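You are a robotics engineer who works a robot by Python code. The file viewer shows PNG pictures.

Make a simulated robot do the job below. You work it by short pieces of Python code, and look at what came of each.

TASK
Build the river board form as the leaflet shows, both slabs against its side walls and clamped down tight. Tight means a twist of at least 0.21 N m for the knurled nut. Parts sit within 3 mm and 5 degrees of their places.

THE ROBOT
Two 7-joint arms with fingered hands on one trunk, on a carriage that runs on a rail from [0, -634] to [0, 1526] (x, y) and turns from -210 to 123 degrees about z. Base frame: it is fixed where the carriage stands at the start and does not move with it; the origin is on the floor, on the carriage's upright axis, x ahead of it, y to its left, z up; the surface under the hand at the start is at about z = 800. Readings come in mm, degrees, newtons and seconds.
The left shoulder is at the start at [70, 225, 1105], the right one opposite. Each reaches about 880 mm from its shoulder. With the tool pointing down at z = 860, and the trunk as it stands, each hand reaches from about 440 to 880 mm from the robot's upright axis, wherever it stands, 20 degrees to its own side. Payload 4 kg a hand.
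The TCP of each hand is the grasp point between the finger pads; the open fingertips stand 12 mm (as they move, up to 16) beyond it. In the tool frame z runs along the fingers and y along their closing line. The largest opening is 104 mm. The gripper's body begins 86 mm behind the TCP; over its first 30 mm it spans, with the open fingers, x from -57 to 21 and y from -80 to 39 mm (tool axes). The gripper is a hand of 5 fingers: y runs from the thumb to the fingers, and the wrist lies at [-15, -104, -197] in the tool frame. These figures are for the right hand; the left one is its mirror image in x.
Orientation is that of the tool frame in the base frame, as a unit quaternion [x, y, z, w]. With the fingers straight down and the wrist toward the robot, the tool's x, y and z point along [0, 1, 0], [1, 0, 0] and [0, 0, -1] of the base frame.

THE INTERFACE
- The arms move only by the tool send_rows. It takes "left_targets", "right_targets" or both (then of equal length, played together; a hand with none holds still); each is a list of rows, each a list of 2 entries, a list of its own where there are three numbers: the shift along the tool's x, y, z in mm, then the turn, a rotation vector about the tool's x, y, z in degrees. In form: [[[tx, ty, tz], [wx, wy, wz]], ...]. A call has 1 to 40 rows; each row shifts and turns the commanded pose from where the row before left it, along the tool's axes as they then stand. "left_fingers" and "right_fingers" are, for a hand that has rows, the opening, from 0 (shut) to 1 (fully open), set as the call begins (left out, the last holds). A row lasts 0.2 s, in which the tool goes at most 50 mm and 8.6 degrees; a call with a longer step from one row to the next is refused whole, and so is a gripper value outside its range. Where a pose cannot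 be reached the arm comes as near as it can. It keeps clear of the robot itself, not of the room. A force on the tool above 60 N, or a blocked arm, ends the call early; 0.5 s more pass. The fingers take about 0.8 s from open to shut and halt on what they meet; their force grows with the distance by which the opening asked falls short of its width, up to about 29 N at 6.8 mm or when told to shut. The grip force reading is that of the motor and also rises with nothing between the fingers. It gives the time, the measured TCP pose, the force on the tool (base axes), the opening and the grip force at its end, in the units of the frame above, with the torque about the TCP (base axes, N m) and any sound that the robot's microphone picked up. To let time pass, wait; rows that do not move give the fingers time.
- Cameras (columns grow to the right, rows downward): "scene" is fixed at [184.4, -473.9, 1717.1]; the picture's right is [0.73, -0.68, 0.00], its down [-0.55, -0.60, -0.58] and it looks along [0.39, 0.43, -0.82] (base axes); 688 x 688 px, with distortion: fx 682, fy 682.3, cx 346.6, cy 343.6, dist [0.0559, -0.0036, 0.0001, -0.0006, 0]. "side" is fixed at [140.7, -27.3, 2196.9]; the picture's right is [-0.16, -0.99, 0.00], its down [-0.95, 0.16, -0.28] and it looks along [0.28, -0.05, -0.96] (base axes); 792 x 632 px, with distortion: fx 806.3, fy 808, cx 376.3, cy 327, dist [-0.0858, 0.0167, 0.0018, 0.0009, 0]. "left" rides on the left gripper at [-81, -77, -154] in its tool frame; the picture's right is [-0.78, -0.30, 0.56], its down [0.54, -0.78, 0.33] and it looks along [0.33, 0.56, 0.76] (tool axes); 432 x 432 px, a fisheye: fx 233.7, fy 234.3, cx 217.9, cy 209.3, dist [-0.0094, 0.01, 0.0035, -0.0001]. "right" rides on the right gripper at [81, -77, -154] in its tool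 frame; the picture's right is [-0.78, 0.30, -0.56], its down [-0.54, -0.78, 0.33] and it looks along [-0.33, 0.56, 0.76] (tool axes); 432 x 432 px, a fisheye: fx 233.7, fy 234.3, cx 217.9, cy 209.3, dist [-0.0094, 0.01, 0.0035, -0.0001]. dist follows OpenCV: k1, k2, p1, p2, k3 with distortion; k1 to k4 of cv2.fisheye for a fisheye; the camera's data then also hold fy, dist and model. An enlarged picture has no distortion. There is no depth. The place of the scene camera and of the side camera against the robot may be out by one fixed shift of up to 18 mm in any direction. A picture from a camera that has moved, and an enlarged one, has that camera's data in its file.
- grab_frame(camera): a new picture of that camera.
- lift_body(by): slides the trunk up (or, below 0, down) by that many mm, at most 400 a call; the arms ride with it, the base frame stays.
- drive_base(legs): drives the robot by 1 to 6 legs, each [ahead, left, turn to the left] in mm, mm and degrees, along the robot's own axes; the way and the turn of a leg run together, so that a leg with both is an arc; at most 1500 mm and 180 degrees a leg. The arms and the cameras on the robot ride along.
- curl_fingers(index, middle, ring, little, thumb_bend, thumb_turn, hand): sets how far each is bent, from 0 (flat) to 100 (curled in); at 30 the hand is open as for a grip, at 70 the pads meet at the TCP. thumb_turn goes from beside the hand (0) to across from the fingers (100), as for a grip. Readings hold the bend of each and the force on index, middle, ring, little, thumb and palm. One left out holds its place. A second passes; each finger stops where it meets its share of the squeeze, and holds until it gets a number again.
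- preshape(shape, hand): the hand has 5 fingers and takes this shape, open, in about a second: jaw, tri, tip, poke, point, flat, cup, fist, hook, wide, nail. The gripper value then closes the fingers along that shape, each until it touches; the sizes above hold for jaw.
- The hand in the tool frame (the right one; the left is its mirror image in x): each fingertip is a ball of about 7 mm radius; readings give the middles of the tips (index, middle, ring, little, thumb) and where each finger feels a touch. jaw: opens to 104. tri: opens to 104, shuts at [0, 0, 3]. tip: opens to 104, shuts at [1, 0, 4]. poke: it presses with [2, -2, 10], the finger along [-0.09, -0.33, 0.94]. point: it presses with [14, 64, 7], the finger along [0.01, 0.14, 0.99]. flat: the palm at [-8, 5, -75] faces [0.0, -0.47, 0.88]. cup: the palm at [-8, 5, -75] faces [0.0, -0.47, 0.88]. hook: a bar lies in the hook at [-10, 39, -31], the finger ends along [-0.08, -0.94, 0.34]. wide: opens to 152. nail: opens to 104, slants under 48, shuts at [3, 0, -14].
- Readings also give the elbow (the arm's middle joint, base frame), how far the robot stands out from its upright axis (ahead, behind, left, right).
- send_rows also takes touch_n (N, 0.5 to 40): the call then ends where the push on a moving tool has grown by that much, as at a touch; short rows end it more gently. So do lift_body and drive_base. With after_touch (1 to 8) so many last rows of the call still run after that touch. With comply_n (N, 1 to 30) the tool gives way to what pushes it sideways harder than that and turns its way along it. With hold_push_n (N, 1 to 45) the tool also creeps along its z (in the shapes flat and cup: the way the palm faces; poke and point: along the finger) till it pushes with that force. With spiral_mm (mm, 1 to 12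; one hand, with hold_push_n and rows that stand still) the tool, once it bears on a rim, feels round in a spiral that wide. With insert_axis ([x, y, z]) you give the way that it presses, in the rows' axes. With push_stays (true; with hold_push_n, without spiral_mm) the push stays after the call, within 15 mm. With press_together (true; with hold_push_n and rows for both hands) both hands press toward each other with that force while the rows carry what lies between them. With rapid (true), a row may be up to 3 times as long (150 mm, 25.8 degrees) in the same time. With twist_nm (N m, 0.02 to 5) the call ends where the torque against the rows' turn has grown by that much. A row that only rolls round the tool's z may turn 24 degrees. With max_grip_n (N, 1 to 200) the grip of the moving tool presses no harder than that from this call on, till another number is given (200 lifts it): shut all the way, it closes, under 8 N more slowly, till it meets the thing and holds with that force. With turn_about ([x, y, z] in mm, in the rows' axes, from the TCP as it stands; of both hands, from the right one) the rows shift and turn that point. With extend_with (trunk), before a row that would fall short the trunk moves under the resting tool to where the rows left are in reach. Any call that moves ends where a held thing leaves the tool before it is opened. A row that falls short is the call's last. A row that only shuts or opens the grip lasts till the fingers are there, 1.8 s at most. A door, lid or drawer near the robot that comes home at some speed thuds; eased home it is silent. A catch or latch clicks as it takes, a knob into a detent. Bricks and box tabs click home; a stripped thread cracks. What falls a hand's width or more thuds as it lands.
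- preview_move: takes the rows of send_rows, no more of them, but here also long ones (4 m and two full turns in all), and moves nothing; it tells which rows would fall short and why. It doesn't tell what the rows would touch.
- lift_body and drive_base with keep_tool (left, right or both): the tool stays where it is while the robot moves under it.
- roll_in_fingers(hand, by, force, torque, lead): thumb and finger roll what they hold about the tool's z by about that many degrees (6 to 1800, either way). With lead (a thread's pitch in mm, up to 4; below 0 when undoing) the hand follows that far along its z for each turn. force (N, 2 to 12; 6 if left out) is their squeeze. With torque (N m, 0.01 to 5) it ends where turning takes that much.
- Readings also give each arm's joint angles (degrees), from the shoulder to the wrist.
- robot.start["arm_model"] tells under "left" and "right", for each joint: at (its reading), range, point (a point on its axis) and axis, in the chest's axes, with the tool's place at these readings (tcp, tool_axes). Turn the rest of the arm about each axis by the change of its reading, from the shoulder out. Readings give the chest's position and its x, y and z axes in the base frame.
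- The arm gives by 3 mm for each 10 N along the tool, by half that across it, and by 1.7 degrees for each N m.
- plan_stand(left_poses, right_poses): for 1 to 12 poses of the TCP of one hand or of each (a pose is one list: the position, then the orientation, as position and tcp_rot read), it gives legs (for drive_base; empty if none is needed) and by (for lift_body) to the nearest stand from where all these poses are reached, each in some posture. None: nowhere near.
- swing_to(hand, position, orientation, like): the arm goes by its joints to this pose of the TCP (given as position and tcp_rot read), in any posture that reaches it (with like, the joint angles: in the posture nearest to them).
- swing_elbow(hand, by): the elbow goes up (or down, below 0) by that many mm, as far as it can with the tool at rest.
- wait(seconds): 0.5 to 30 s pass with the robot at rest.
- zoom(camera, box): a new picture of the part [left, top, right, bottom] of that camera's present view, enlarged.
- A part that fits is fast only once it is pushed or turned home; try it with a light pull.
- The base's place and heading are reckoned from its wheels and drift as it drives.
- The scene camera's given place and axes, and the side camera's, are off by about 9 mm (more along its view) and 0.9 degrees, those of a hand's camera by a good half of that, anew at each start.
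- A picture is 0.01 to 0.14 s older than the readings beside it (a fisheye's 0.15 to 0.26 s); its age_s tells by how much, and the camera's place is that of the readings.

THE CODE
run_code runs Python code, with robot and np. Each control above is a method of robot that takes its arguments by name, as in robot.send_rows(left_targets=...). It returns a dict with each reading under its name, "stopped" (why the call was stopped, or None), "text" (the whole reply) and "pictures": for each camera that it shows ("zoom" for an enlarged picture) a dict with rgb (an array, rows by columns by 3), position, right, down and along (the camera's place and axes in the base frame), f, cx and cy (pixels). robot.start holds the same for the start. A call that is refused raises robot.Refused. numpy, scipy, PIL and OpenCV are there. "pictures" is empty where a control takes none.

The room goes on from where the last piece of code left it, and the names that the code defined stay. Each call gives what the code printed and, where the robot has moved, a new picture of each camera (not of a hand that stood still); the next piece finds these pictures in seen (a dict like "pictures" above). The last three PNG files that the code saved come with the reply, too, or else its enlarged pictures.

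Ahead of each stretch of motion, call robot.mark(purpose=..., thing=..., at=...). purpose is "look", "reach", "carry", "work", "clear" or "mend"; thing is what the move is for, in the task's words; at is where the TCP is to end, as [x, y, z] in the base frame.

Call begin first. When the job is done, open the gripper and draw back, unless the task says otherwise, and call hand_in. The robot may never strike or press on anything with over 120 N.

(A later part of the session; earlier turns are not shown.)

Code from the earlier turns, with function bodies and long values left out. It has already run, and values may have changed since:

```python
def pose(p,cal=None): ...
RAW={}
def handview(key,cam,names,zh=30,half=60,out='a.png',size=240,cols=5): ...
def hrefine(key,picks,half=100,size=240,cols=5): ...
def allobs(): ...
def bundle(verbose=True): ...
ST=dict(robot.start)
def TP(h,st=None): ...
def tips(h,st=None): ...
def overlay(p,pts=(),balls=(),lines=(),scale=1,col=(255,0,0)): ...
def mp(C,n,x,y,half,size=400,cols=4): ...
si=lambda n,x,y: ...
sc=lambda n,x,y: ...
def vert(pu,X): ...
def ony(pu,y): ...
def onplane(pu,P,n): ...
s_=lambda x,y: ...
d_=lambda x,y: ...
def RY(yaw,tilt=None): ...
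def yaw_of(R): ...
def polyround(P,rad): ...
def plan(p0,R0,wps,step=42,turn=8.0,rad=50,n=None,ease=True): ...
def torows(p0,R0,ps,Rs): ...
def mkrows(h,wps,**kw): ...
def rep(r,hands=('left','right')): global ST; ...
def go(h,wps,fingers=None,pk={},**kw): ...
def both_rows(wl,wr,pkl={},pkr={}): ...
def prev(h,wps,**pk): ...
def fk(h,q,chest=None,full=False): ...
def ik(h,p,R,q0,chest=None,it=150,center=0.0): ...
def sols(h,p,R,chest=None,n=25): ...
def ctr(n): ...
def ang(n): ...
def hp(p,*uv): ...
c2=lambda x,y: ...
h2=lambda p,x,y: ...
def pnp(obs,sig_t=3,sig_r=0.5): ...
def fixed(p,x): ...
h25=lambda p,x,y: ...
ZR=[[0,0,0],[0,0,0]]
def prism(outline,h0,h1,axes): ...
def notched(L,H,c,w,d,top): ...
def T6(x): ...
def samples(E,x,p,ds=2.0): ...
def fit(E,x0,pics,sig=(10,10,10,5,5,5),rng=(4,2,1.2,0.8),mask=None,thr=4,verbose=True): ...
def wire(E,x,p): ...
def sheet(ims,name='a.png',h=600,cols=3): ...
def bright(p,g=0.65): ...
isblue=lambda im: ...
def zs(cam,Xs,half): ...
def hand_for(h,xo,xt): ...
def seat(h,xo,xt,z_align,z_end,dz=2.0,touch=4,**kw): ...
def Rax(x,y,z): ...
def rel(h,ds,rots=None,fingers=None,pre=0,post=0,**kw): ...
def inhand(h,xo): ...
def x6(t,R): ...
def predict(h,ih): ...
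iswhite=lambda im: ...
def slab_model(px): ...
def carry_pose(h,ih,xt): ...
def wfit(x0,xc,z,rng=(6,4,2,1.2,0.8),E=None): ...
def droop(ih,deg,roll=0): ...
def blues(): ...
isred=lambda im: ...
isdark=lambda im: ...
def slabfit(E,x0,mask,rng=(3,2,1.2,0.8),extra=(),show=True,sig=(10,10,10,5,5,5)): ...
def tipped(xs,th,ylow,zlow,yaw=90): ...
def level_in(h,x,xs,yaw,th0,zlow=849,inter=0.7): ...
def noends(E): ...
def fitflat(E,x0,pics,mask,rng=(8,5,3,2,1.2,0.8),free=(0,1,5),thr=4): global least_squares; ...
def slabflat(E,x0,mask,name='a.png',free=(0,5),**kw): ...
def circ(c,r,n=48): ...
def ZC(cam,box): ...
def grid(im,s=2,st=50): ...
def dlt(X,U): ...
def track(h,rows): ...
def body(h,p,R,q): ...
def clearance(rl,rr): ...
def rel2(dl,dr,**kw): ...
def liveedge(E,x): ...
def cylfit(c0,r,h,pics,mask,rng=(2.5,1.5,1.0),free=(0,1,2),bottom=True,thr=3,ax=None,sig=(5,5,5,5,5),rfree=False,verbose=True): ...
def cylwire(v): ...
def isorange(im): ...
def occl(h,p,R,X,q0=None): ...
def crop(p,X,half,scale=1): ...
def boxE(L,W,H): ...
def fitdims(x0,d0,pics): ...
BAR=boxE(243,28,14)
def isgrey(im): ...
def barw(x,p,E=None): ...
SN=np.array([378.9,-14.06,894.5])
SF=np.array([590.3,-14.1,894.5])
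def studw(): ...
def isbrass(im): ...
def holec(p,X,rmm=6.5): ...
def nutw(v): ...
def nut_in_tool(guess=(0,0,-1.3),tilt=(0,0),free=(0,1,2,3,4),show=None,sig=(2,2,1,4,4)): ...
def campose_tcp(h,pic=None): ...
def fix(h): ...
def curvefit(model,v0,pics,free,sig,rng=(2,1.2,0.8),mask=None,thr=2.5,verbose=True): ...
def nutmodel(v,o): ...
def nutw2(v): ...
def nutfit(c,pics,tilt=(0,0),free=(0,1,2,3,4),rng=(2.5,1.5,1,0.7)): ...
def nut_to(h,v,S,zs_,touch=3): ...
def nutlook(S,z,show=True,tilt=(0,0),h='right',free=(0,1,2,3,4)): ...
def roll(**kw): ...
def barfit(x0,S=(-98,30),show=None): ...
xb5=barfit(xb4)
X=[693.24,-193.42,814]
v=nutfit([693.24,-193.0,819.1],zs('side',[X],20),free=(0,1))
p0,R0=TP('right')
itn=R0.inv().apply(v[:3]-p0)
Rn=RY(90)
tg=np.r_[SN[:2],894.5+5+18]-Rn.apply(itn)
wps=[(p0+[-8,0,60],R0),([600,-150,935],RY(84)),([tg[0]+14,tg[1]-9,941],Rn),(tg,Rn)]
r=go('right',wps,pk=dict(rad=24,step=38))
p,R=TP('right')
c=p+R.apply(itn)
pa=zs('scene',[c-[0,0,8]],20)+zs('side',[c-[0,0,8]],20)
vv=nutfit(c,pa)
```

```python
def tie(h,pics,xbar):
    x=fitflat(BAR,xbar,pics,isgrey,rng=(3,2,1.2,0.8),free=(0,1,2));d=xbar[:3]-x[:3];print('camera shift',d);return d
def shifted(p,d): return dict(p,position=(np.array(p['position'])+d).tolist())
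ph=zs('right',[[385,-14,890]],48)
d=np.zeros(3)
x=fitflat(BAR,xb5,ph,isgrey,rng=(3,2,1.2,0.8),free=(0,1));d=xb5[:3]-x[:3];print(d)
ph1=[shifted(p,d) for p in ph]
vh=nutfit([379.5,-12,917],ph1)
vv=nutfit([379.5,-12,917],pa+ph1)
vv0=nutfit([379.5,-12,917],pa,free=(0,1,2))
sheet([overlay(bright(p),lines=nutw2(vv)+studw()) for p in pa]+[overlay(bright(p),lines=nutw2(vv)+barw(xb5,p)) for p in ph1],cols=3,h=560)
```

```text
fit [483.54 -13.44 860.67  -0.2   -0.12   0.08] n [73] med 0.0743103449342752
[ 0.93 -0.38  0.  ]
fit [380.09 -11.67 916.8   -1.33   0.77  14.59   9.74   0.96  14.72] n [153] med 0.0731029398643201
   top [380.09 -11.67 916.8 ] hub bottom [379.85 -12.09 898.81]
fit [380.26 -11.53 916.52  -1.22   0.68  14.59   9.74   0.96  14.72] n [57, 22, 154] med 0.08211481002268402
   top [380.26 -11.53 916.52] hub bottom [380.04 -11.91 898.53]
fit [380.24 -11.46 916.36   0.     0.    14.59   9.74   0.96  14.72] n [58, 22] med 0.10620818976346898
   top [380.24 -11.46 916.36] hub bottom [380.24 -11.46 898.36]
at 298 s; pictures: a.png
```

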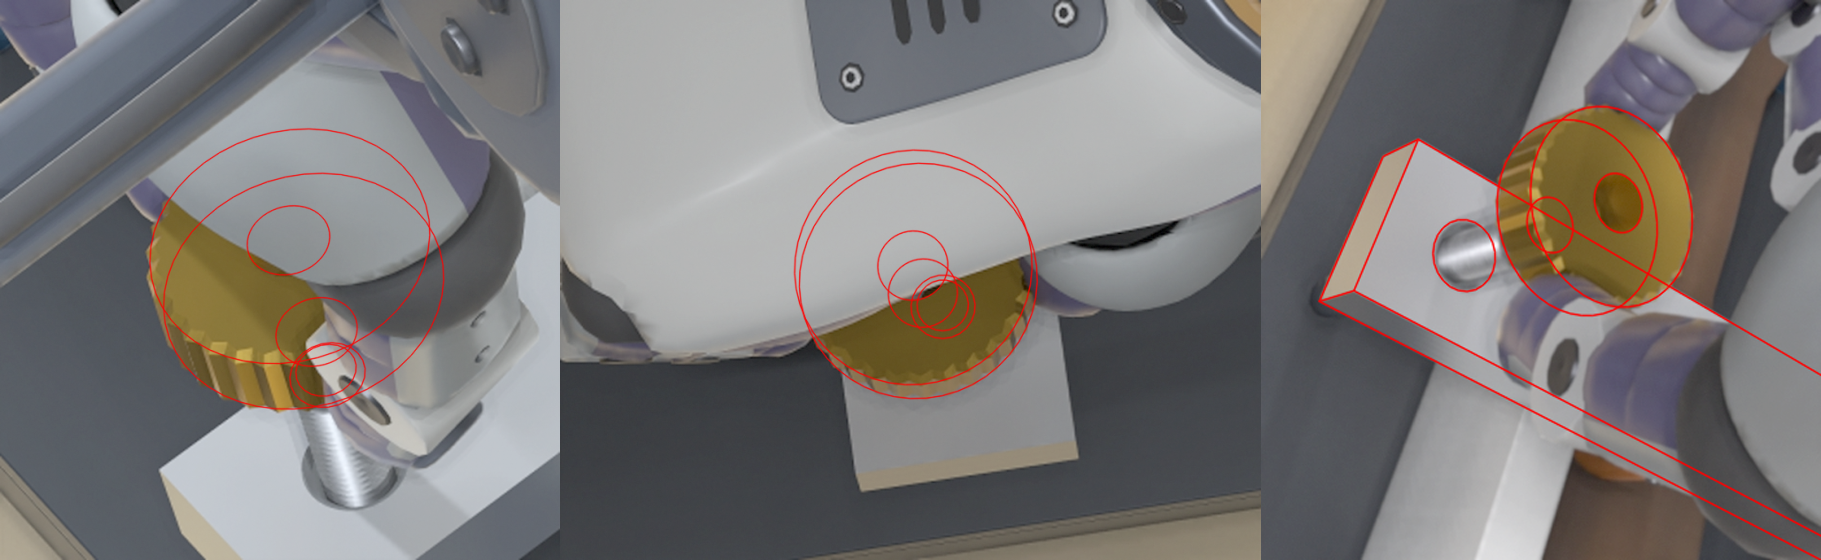

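```python
dx,dy=SN[:2]-[380.08,-11.85]
r=rel('right',[[dx,dy,-z] for z in(0.5,1.5,3,4.5,6,8,11,14,17,18.5,20,21.5,23)],touch_n=3);e=fix('right')
def nutlook2(z):
    c=np.r_[SN[:2],z];pa=zs('scene',[c-[0,0,8]],20)+zs('side',[c-[0,0,8]],20);ph=zs('right',[c-[0,0,18]],48)
    x=fitflat(BAR,xb5,ph,isgrey,rng=(3,2,1.2,0.8),free=(0,1));ph=[shifted(p,xb5[:3]-x[:3]) for p in ph]
    v=nutfit(c,pa+ph);sheet([overlay(bright(p),lines=nutw2(v)) for p in pa+ph],cols=3,h=520);return v
vv=nutlook2(e[2]+1.5)
```

```text
t 301.1 stopped: stopped in row 11 (right hand): the force on the tool changed by as much as was asked; the commanded pose now lies on the row's line, as far along as the tool got |  {}
  right [377.7 -13.3 895.7] ypr [90.   -0.11 -0.  ] F [2.0, 3.3, -1.1] T [0.06, -0.04, 0.04] w 22.8 g 11.4 [12.2, 0.1, 0.1, 0.0, 9.8, 0.0] q [63.9, 36.9, -63.4, 125.3, 83.5, -73.2, -8.3]
  est right [377.69 -13.55 896.03] cam [378.01 -13.7  895.96] fk [377.11 -13.38 896.31]
fit [483.56 -13.56 860.67  -0.2   -0.12   0.08] n [43] med 0.04380945416904685
fit [378.33 -14.46 897.88  -0.21  -0.7   14.59   9.74   0.96  14.72] n [54, 13, 152] med 0.08982092964769922
   top [378.33 -14.46 897.88] hub bottom [378.55 -14.53 879.89]
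at 301 s; pictures: scene, right, side, a.png
```

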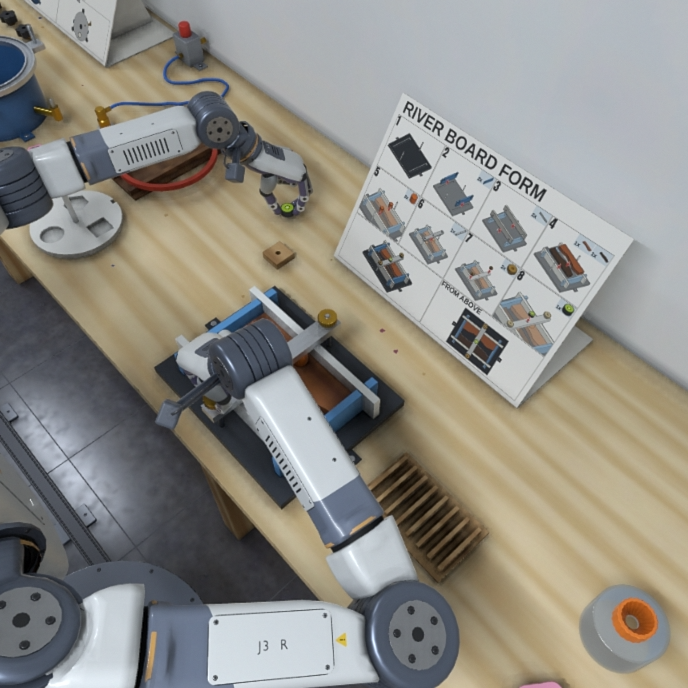

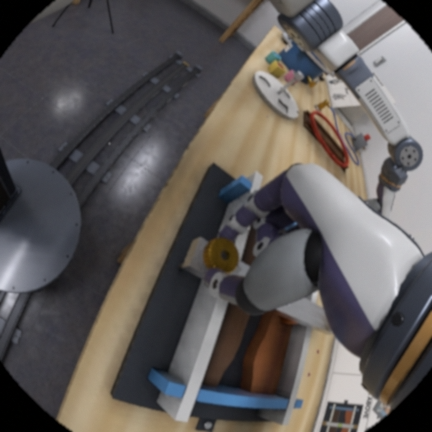

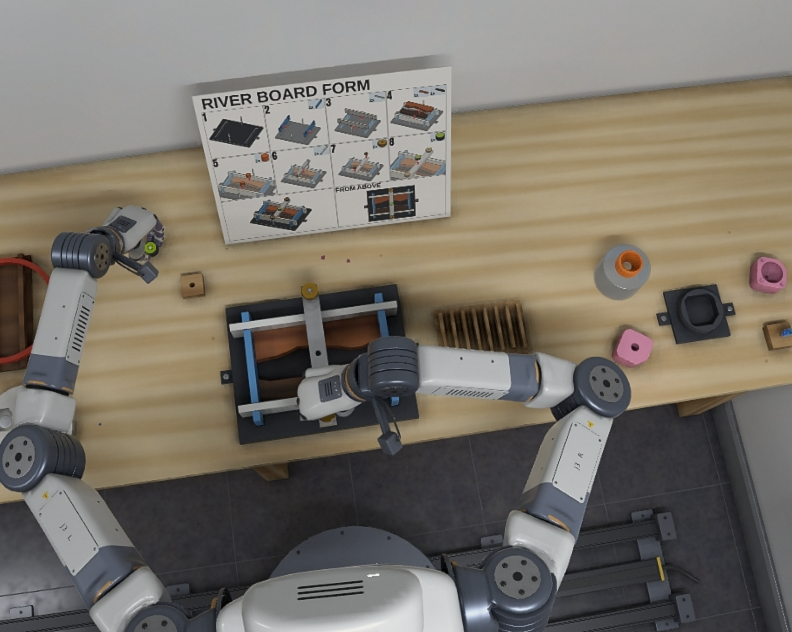

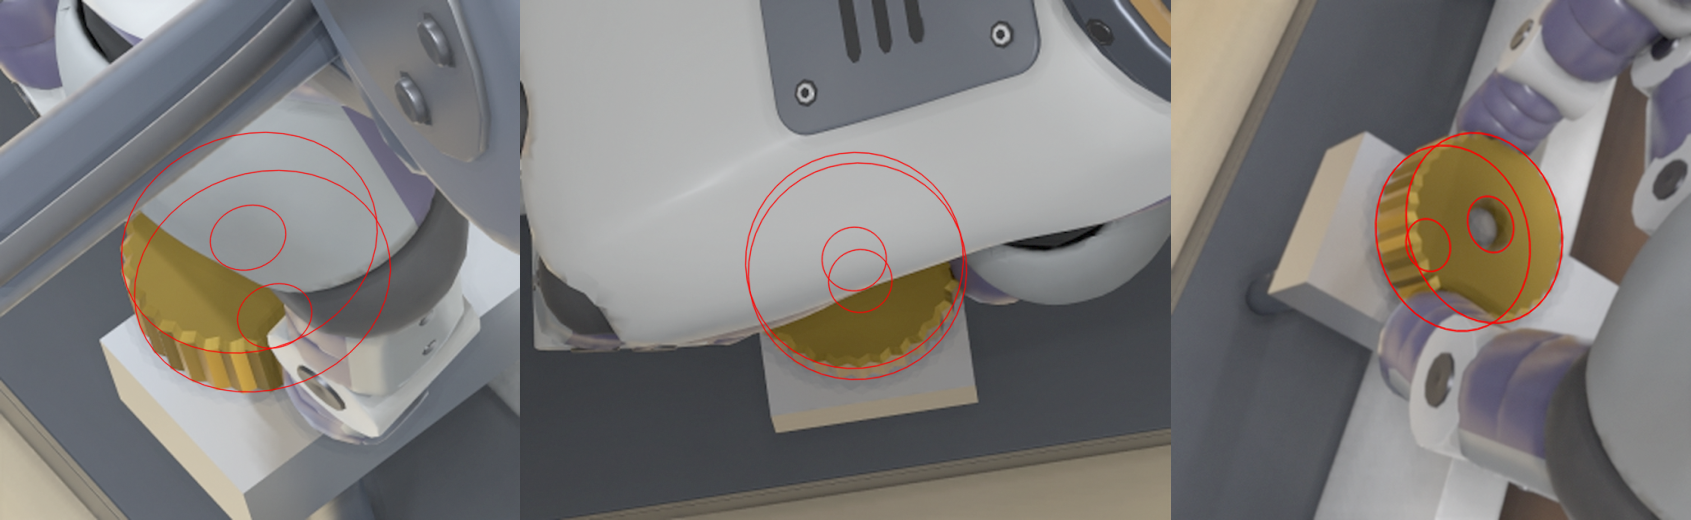

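```python
robot.mark(purpose='work',thing='second knurled nut',at=[379,-14,890.5])
r=rel('right',[[0.5,0.9,-0.5],[0.5,0.9,-1.1]],touch_n=3)
r=roll(by=1080,force=6,torque=0.08,lead=1.5)
e=fix('right');vv=nutlook2(892.8);print(r['right_fingertips'])
xb6=barfit(xb5,S=(-105,98))
```

```text
t 301.7 stopped: None |  {}
  right [378.7 -12.4 894.7] ypr [90.   -0.11 -0.11] F [1.2, -0.1, 0.9] T [-0.02, 0.05, 0.01] w 23.1 g 12.5 [11.2, 0.1, 0.1, 0.0, 11.3, 0.0] q [63.9, 36.6, -63.5, 125.0, 83.4, -73.3, -8.3]
t 357.1 stopped: None |  {}
  right [378.8 -13.6 891.1] ypr [89.77 -0.11 -0.11] F [0.5, -0.3, -0.2] T [-0.02, -0.01, 0.0] w 30.3 g 0.0 [0.0, 0.0, 0.0, 0.0, 0.0, 0.0] q [63.4, 36.7, -63.8, 124.9, 82.8, -72.9, -8.6]
['fingers rolled: 1082.0', 'strokes: 28']
  est right [378.35 -12.8  891.4 ] cam [378.21 -12.73 891.61] fk [378.37 -12.53 891.17]
fit [482.92 -13.19 860.67  -0.2   -0.12   0.08] n [40] med 0.04580656340322786
fit [378.96 -13.7  891.87  -0.87  -0.49  14.59   9.74   0.96  14.72] n [61, 16, 170] med 0.10359516282165585
   top [378.96 -13.7  891.87] hub bottom [379.12 -13.97 873.87]
[[5.0, 21.3, 4.1], [-8.1, -2.7, -50.7], [-25.0, -5.6, -58.7], [-37.0, -7.2, -64.7], [-6.3, -23.8, 2.3]]
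fit [484.54 -13.88 860.42  -0.11  -0.18   0.01] n [14, 46, 66, 67] med 0.023334695844364848
   bar bottom at studs [378.84 -13.9  860.1 ] [590.23 -13.86 860.75]
at 357 s; pictures: scene, right, side, a.png
```

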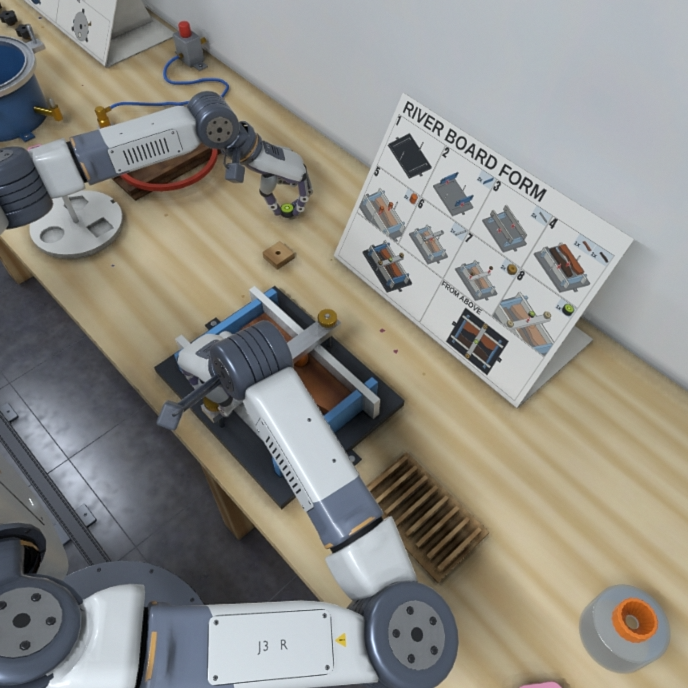

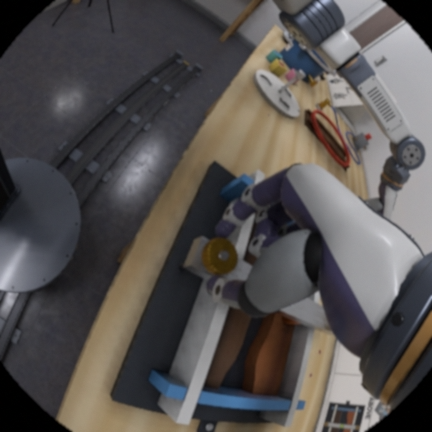

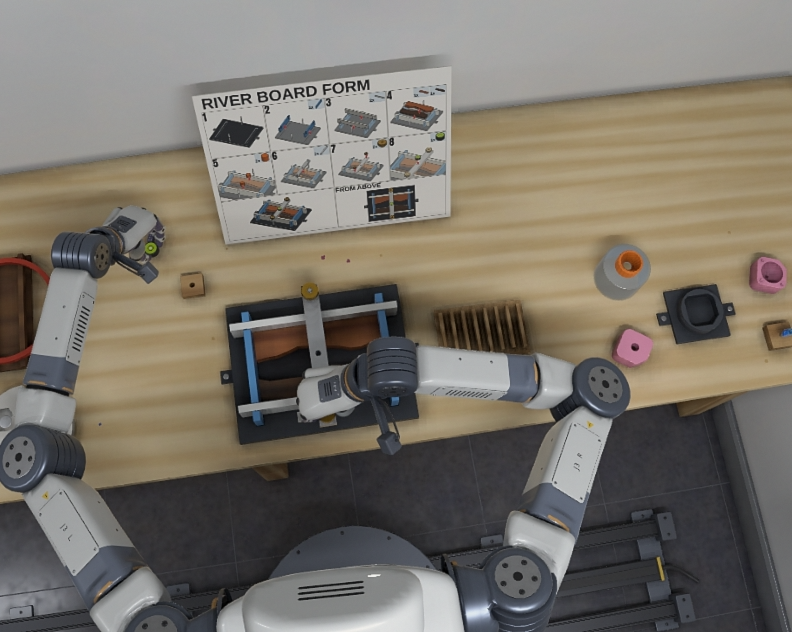

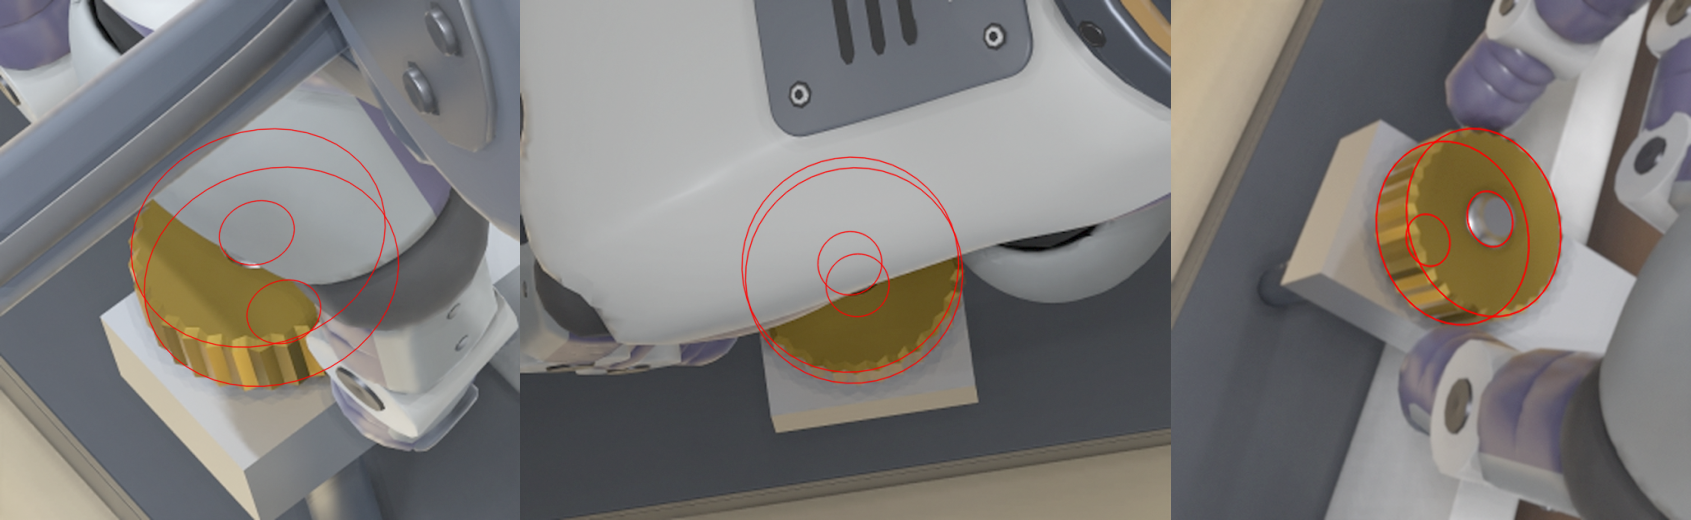

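```python
r=roll(by=300,force=12,torque=0.3,lead=1.5)
print(r['text'][-700:])
e=fix('right');vv=nutlook2(892.0);print(r['right_fingertips'])
xb6=barfit(xb5,S=(-105,98))
```

```text
t 395.5 stopped: the grip shut on nothing |  {'left_mean force': [-0.03, 0.03, 0.22], 'right_mean force': [2.75, -1.92, 0.5]}
  right [387.2 -36.9 891. ] ypr [50.48  0.   -0.  ] F [2.6, -1.1, 0.8] T [0.03, 0.01, -0.05] w 0.0 g 1.9 [2.4, 0.0, 0.0, 0.1, 0.0, 0.0] q [84.8, 44.2, -88.5, 136.9, 59.4, -64.5, 47.9]
['fingers rolled: 231.0', 'strokes: 7', 'stopped: the grip shut on nothing']
: 1.9
right_shape: tip
right_bend: [65.0, 93.0, 95.0, 96.0, 70.0, 100.0]
right_finger forces: [2.4, 0.0, 0.0, 0.1, 0.0, 0.0]
right_fingertips: [[0.7, 9.6, 4.7], [-10.0, -4.3, -46.9], [-25.2, -6.8, -55.9], [-36.5, -8.4, -61.6], [-0.5, -8.1, 3.0]]
right_touch: [[7.3, 11.3, -0.4], -, -, -, -]
right_joint angles: [84.8, 44.2, -88.5, 136.9, 59.4, -64.5, 47.9]
right_elbow: [325.4, -448.9, 1082.6]
trunk travel left (down, up): [-600.0, 340.0]
robot x, y, heading: [-5.5, 0.5, 0.1]
stands out: [794.0, 228.0, 1746.0, 854.0]
chest position: [-0.1, 0.4, 1105.4]
chest axes: [[1.0, 0.0, -0.0003], [0.0, 1.0, 0.0001], [0.0003, -0.0001, 1.0]]
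fingers rolled: 231.0
strokes: 7
stopped: the grip shut on nothing
  est right [387.26 -36.44 891.09] cam [387.58 -36.44 891.1 ] fk [386.71 -36.23 891.12]
fit [484.44 -12.72 860.67  -0.2   -0.12   0.08] n [76] med 0.08034589978125413
fit [379.11 -13.98 892.03   1.27   0.38  14.59   9.74   0.96  14.72] n [0, 100, 174] med 0.10203757489865835
   top [379.11 -13.98 892.03] hub bottom [378.99 -13.58 874.03]
[[0.7, 9.6, 4.7], [-10.0, -4.3, -46.9], [-25.2, -6.8, -55.9], [-36.5, -8.4, -61.6], [-0.5, -8.1, 3.0]]
fit [484.69 -14.09 860.46  -0.06  -0.16   0.03] n [20, 48, 9, 66] med 0.02456994351006511
   bar bottom at studs [378.99 -14.14 860.16] [590.39 -14.04 860.75]
at 396 s; pictures: scene, right, side, a.png
```

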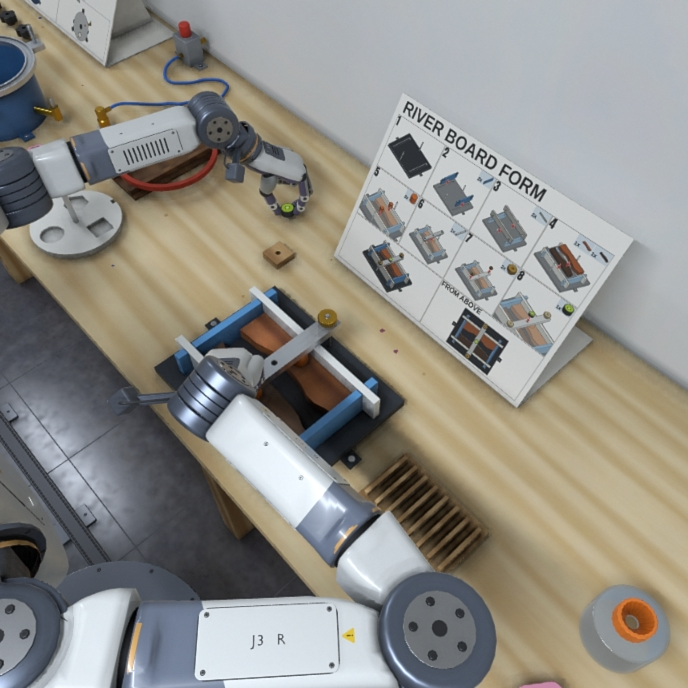

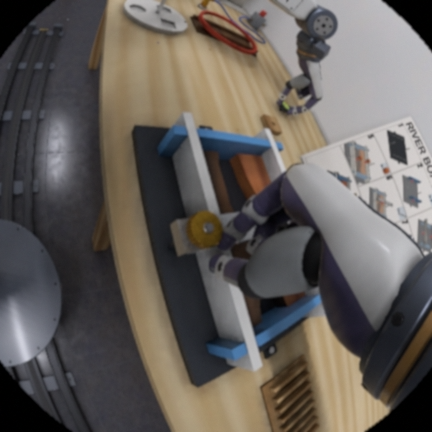

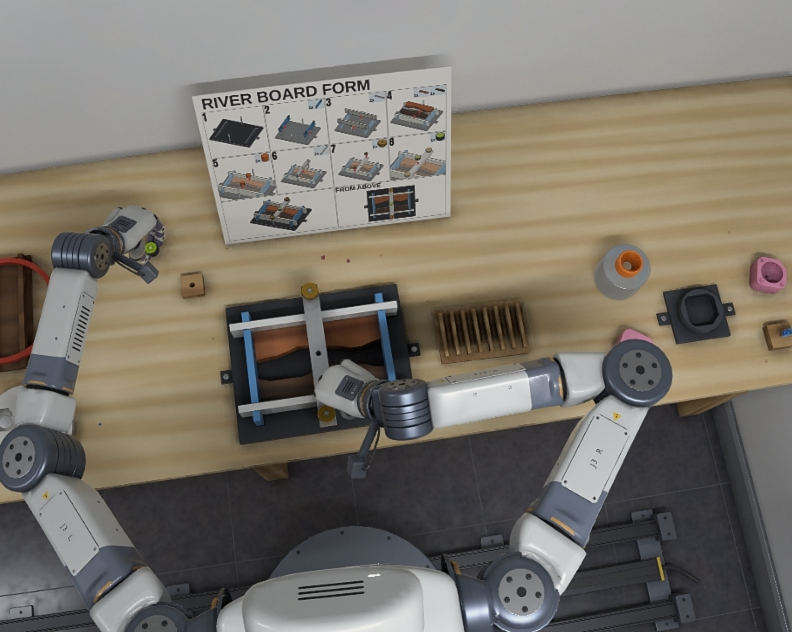

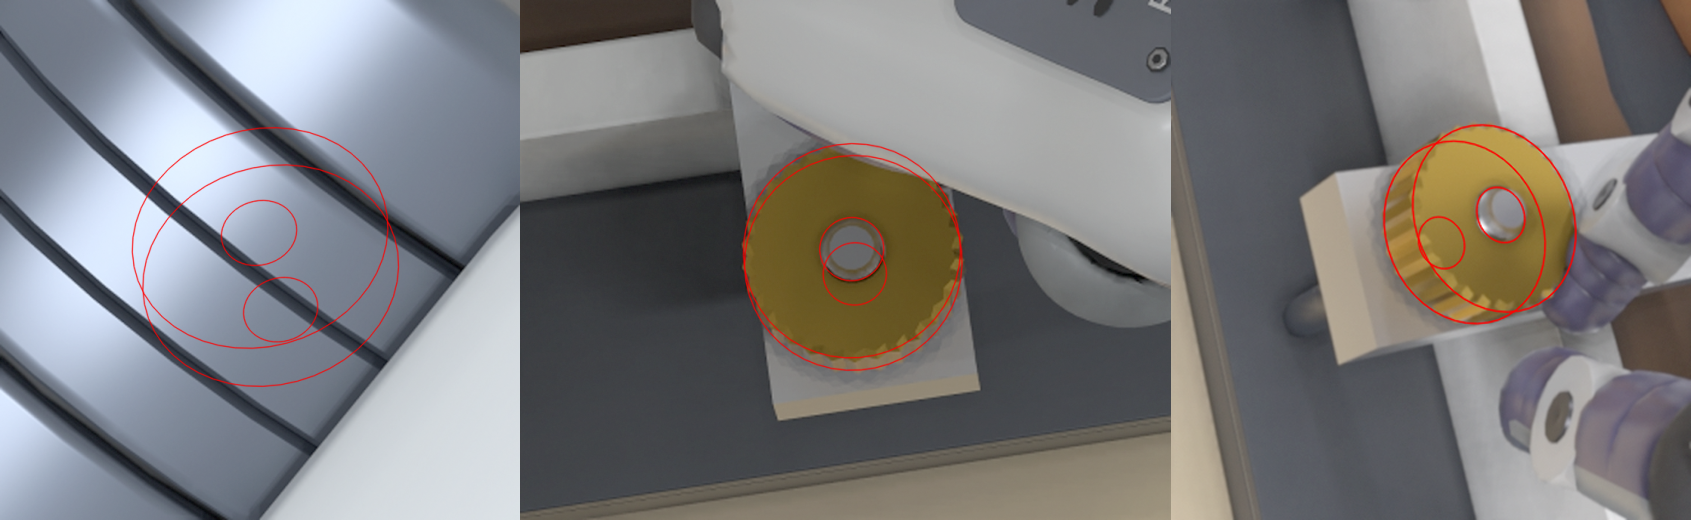

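```python
p0,R0=TP('right');R115=RY(115);off=np.array([0.3,1.3,0]);gN=np.r_[SN[:2],890.6]-R115.apply(off)
robot.mark(purpose='mend',thing='second knurled nut',at=gN.tolist())
wps=[(p0+[3,-3,4],R0),(p0+[3,-2,24],R0),(gN+[0,0,24],R115)]
rows=mkrows('right',wps,rad=8,step=20,turn=8.2)
for p,R in track('right',rows):print(p.round(),yaw_of(R)[0].round(),end=' | ')
r=rep(robot.send_rows(right_targets=rows),['right'])
r=rep(robot.preshape(shape='tri',hand='right'),['right']);e=fix('right')
c=np.r_[SN[:2],892.1];ph=zs('right',[c-[0,0,5]],40)
v=nutfit(c,ph,free=(0,1));print('hand camera offset',v[:2]-SN[:2],'target',gN)
```

```text
[389. -39. 896.] 50.0 | [390. -39. 908.] 50.0 | [389. -35. 914.] 56.0 | [388. -34. 915.] 63.0 | [387. -31. 915.] 70.0 | [386. -29. 915.] 78.0 | [385. -26. 915.] 85.0 | [383. -23. 915.] 93.0 | [382. -20. 915.] 100.0 | [381. -18. 915.] 108.0 | [380. -16. 915.] 113.0 | [380. -15. 915.] 115.0 | t 398.5 stopped: None |  {}
  right [380.3 -15.  915. ] ypr [114.82  -0.2    0.16] F [-0.1, 0.2, 0.5] T [0.0, -0.05, -0.01] w 0.0 g 11.9 [0.0, 0.0, 0.0, 0.0, 0.0, 0.0] q [82.9, 36.6, -81.2, 115.4, 109.7, -67.0, -40.2]
t 399.4 stopped: None |  {}
  right [379.9 -15.  914.7] ypr [114.82   0.02   0.11] F [-0.3, 0.7, -0.2] T [0.0, -0.01, -0.03] w 95.5 g 0.1 [0.0, 0.0, 0.0, 0.1, 0.1, 0.1] q [82.9, 36.6, -81.3, 115.5, 109.7, -66.9, -40.1]
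  est right [379.77 -15.34 914.31] cam [379.93 -15.71 914.19] fk [379.43 -14.83 914.36]
fit [377.68 -14.57 892.1    0.     0.    14.59   9.74   0.96  14.72] n [164] med 0.10042323586963499
   top [377.68 -14.57 892.1 ] hub bottom [377.68 -14.57 874.1 ]
hand camera offset [-1.22 -0.51] target [379.72 -15.11 890.6 ]
at 399 s; pictures: scene, right, side, 868_zoom.png
```

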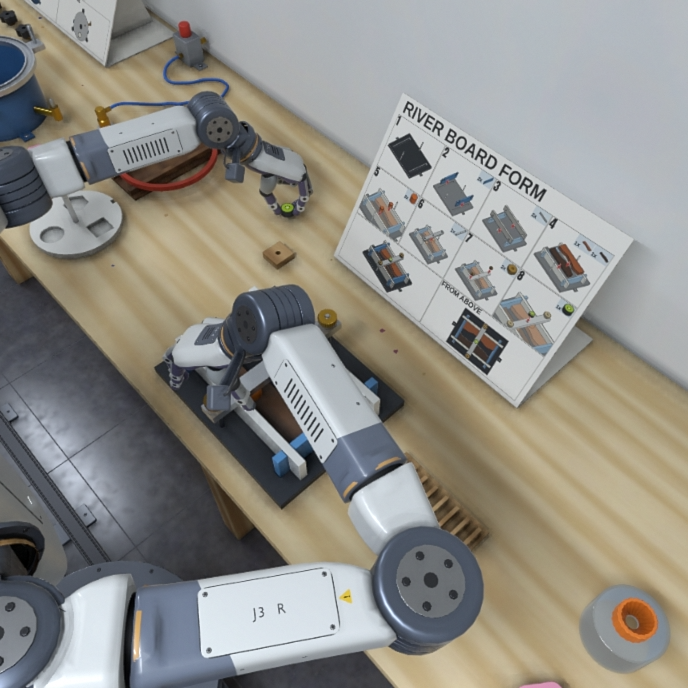

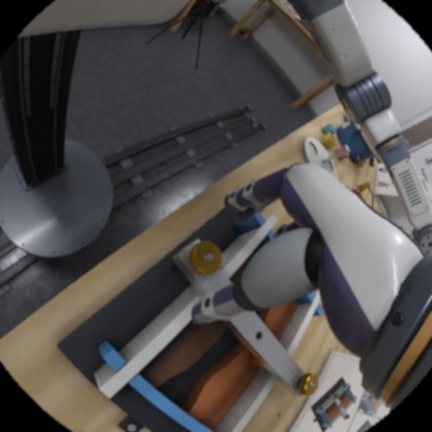

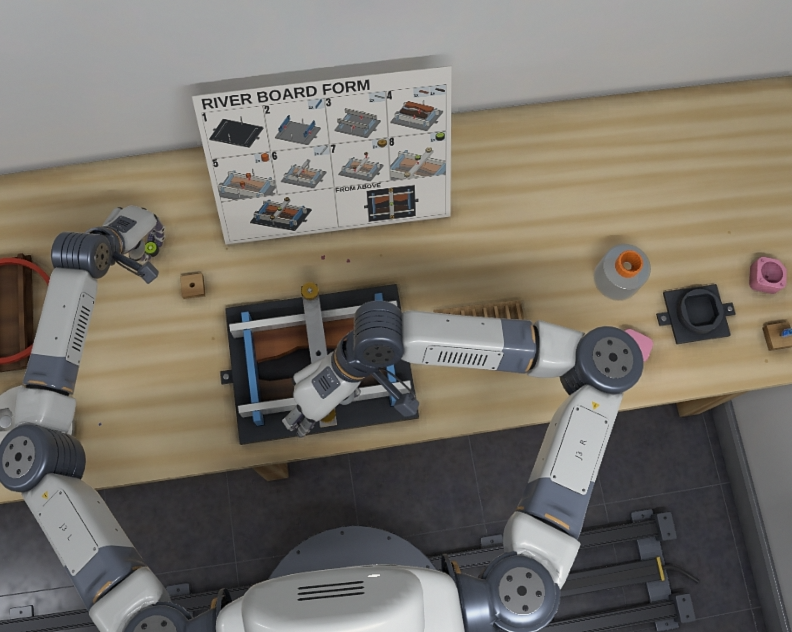

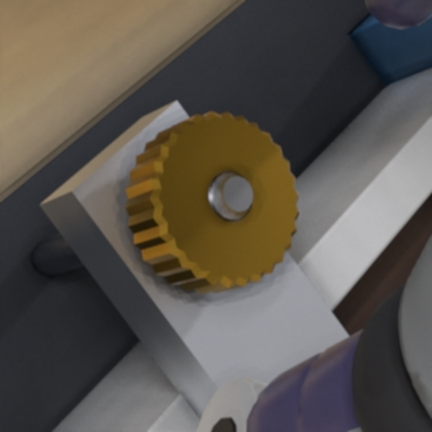

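```python
r=rel('right',[[-0.3,0,-3],[-0.5,0,-11],[-0.5,0,-19],[-0.5,0,-23.9]],fingers=0.42)
r=rep(robot.send_rows(right_targets=[ZR]*5,right_fingers=0,max_grip_n=24),['right']);e=fix('right')
print(r['right_fingertips'],r.get('right_touch'))
ph_a=zs('right',[c-[0,0,5]],36)[0];sheet([bright(ph_a)['rgb']],cols=1,h=600)
```

```text
t 400.8 stopped: None |  {}
  right [377.9 -16.  890.8] ypr [114.82   0.02   0.11] F [-0.4, 0.9, -0.5] T [0.01, -0.03, 0.02] w 44.2 g 0.1 [0.0, 0.0, 0.0, 0.1, 0.0, 0.0] q [82.1, 36.7, -84.0, 115.6, 108.2, -64.5, -41.1]
t 403.4 stopped: None |  {'left_mean force': [0.04, 0.07, -0.1], 'right_mean force': [-0.45, -0.03, 0.02]}
  right [377.9 -15.8 890.7] ypr [114.82   0.02   0.11] F [-0.8, 0.2, -0.5] T [-0.01, 0.01, -0.04] w 19.0 g 21.2 [9.1, 10.6, 0.0, 0.0, 18.4, 0.0] q [82.0, 36.7, -83.9, 115.6, 108.2, -64.5, -41.1]
  est right [378.75 -14.8  890.82] cam [379.13 -14.61 890.89] fk [378.48 -14.65 890.77]
[[9.2, 15.6, 4.3], [-9.2, 16.0, 4.4], [-24.6, -5.3, -65.0], [-37.2, -5.0, -69.8], [0.1, -18.7, 2.5]] [[7.4, 12.3, 4.8], [-6.7, 13.3, 4.4], None, None, [-0.1, -13.2, 2.8]]
at 403 s; pictures: scene, right, side, a.png
```

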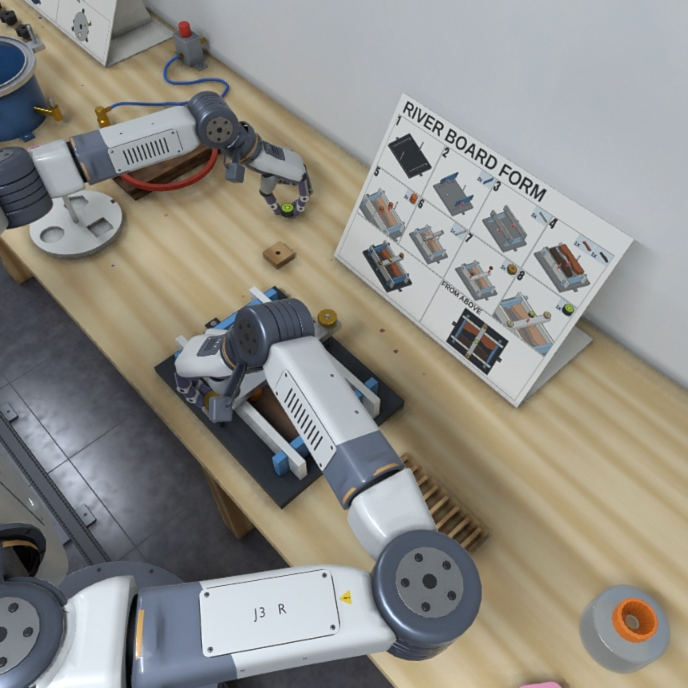

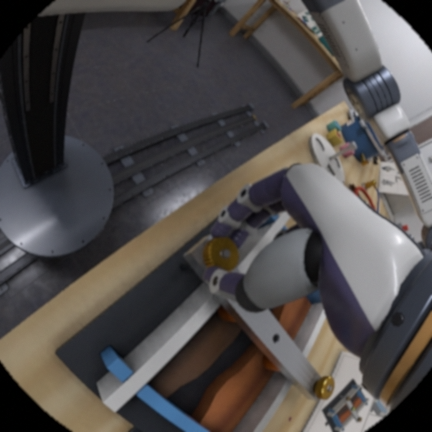

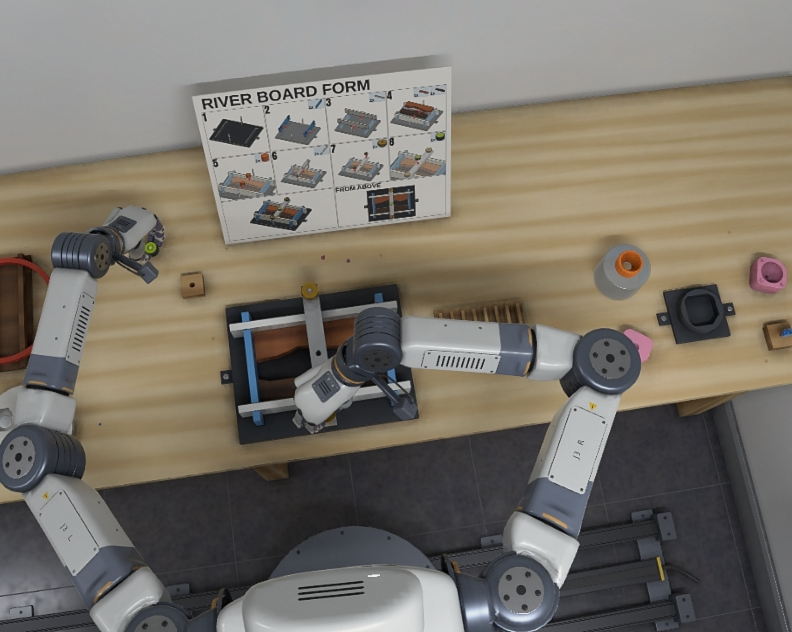

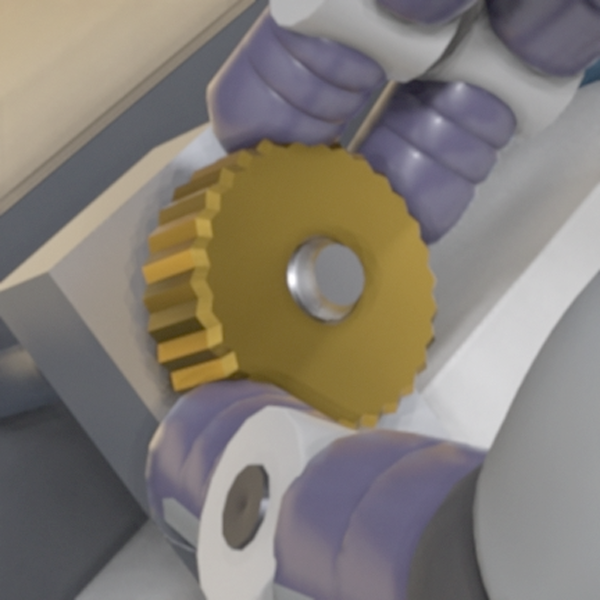

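```python
robot.mark(purpose='work',thing='second knurled nut, tighten',at=gN.tolist())
r=rep(robot.send_rows(right_targets=[[[0,0,0.01],[0,0,2.5]]]*18,twist_nm=0.28,turn_about=[0.1,0.8,0]),['right'])
print([l for l in r['text'].split('\n') if not l.startswith(('left_','right_','trunk','robot x','stands','chest','time_s'))])
print(r['right_fingertips'],r.get('right_touch'))
ph_b=zs('right',[c-[0,0,5]],36)[0];sheet([bright(ph_a)['rgb'],bright(ph_b)['rgb']],cols=2,h=600)
```

```text
t 406.6 stopped: stopped in row 10 (right hand): the torque grew by the amount asked; the commanded pose is now the measured one |  {}
  right [377.  -14.6 889.8] ypr [94.13  0.02  0.57] F [-1.8, -0.8, 0.9] T [0.03, 0.02, 0.34] w 18.0 g 23.8 [18.9, 11.3, 0.0, 0.0, 25.5, 0.1] q [84.1, 41.3, -87.0, 123.8, 94.6, -55.1, -14.5]
["right joints allow a turn about the tool's z of: [150.0, -180.0]", 'stopped in row 10 (right hand): the torque grew by the amount asked; the commanded pose is now the measured one']
[[9.4, 15.0, 3.6], [-10.1, 16.6, 3.9], [-26.4, -3.8, -65.8], [-37.2, -5.0, -69.8], [-2.7, -18.0, 1.8]] [[6.4, 13.0, 4.5], [-8.1, 14.2, 3.8], None, None, [-2.2, -13.4, 1.7]]
at 407 s; pictures: scene, right, side, a.png
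```

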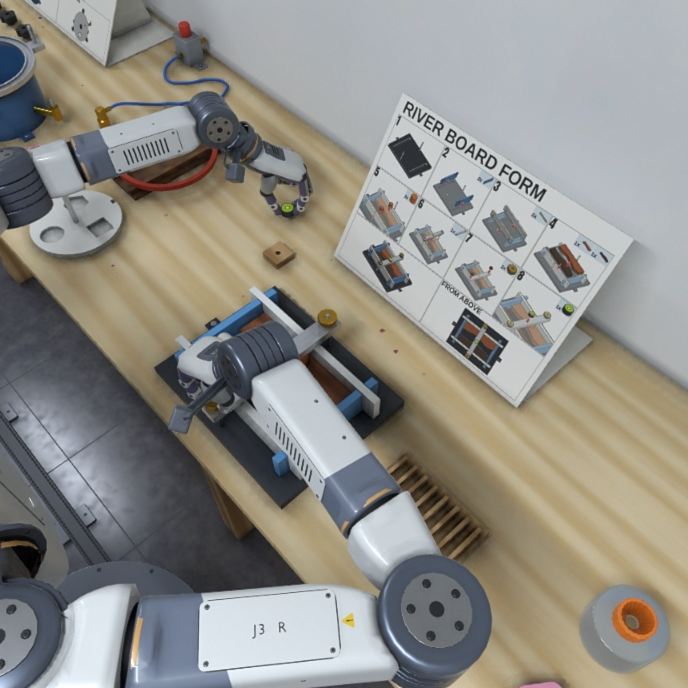

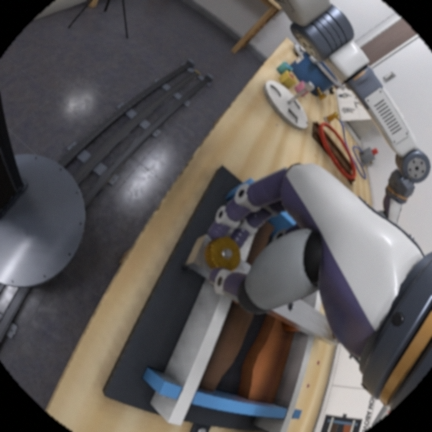

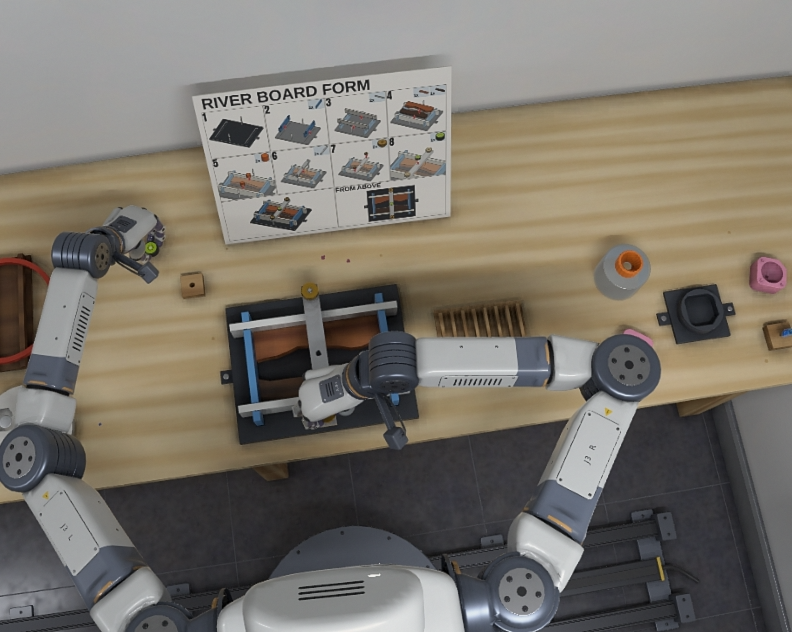

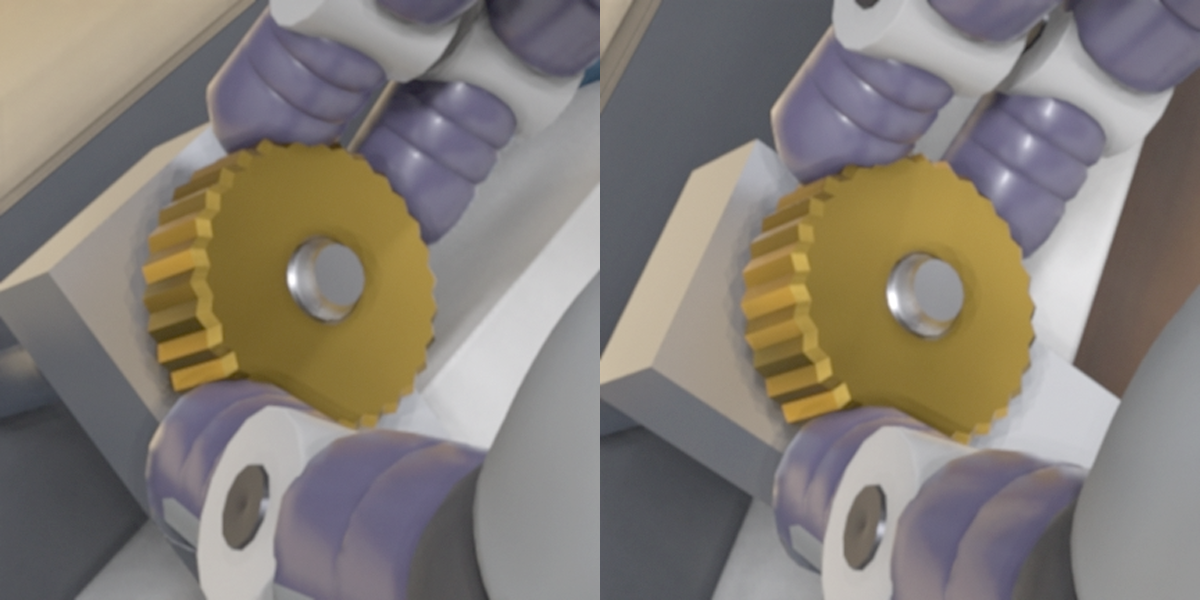

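```python
e=fix('right');p0,R0=TP('right');R118=RY(118);gF=np.r_[SF[:2],890.9]-R118.apply([0.1,0.8,0])
robot.mark(purpose='reach',thing='first knurled nut, to tighten it',at=gF.tolist())
wps=[(p0+[0,0,34],R0),(gF+[0,0,36],R118),(gF,R118)]
rows=[ZR]+mkrows('right',wps,rad=16,step=34)+[ZR]
for p,R in track('right',rows):print(p.round(),yaw_of(R)[0].round(),end=' | ')
r=rep(robot.send_rows(right_targets=rows,right_fingers=0.44),['right']);e=fix('right')
c=np.r_[SF[:2],892.5];ph=zs('right',[c-[0,0,5]],40)
v=nutfit(c,ph,free=(0,1));print('hand camera offset',v[:2]-SF[:2],'target',gF)
sheet([overlay(bright(p),balls=[(t,7) for t in tips('right')[[0,1,4]]]) for p in zs('scene',[c],26)+zs('side',[c],26)+ph],cols=3,h=480)
```

```text
est right [377.54 -16.18 890.32] cam [377.89 -16.83 890.61] fk [377.16 -15.76 890.05]
[378. -16. 890.] 94.0 | [378. -16. 899.] 94.0 | [381. -16. 920.] 94.0 | [409. -16. 925.] 98.0 | [440. -16. 925.] 101.0 | [470. -16. 925.] 104.0 | [500. -15. 926.] 108.0 | [530. -15. 926.] 111.0 | [561. -15. 927.] 115.0 | [588. -15. 921.] 118.0 | [591. -15. 900.] 118.0 | [591. -15. 891.] 118.0 | [591. -15. 891.] 118.0 | t 410.5 stopped: None |  {}
  right [593.3 -15.3 889.8] ypr [117.41   0.11  -0.03] F [-0.5, -0.9, 0.5] T [0.02, 0.0, 0.02] w 46.7 g 0.1 [0.0, 0.1, 0.0, 0.0, 0.1, 0.1] q [82.6, 15.4, -78.6, 57.6, 114.9, -85.2, -76.5]
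  est right [592.6  -15.34 891.17] cam [592.77 -15.33 891.98] fk [591.96 -15.37 890.38]
fit [590.12 -13.55 892.5    0.     0.    14.59   9.74   0.96  14.72] n [175] med 0.10073953085124626
   top [590.12 -13.55 892.5 ] hub bottom [590.12 -13.55 874.5 ]
hand camera offset [-0.18  0.55] target [590.76 -14.76 890.9 ]
at 411 s; pictures: scene, right, side, a.png
```

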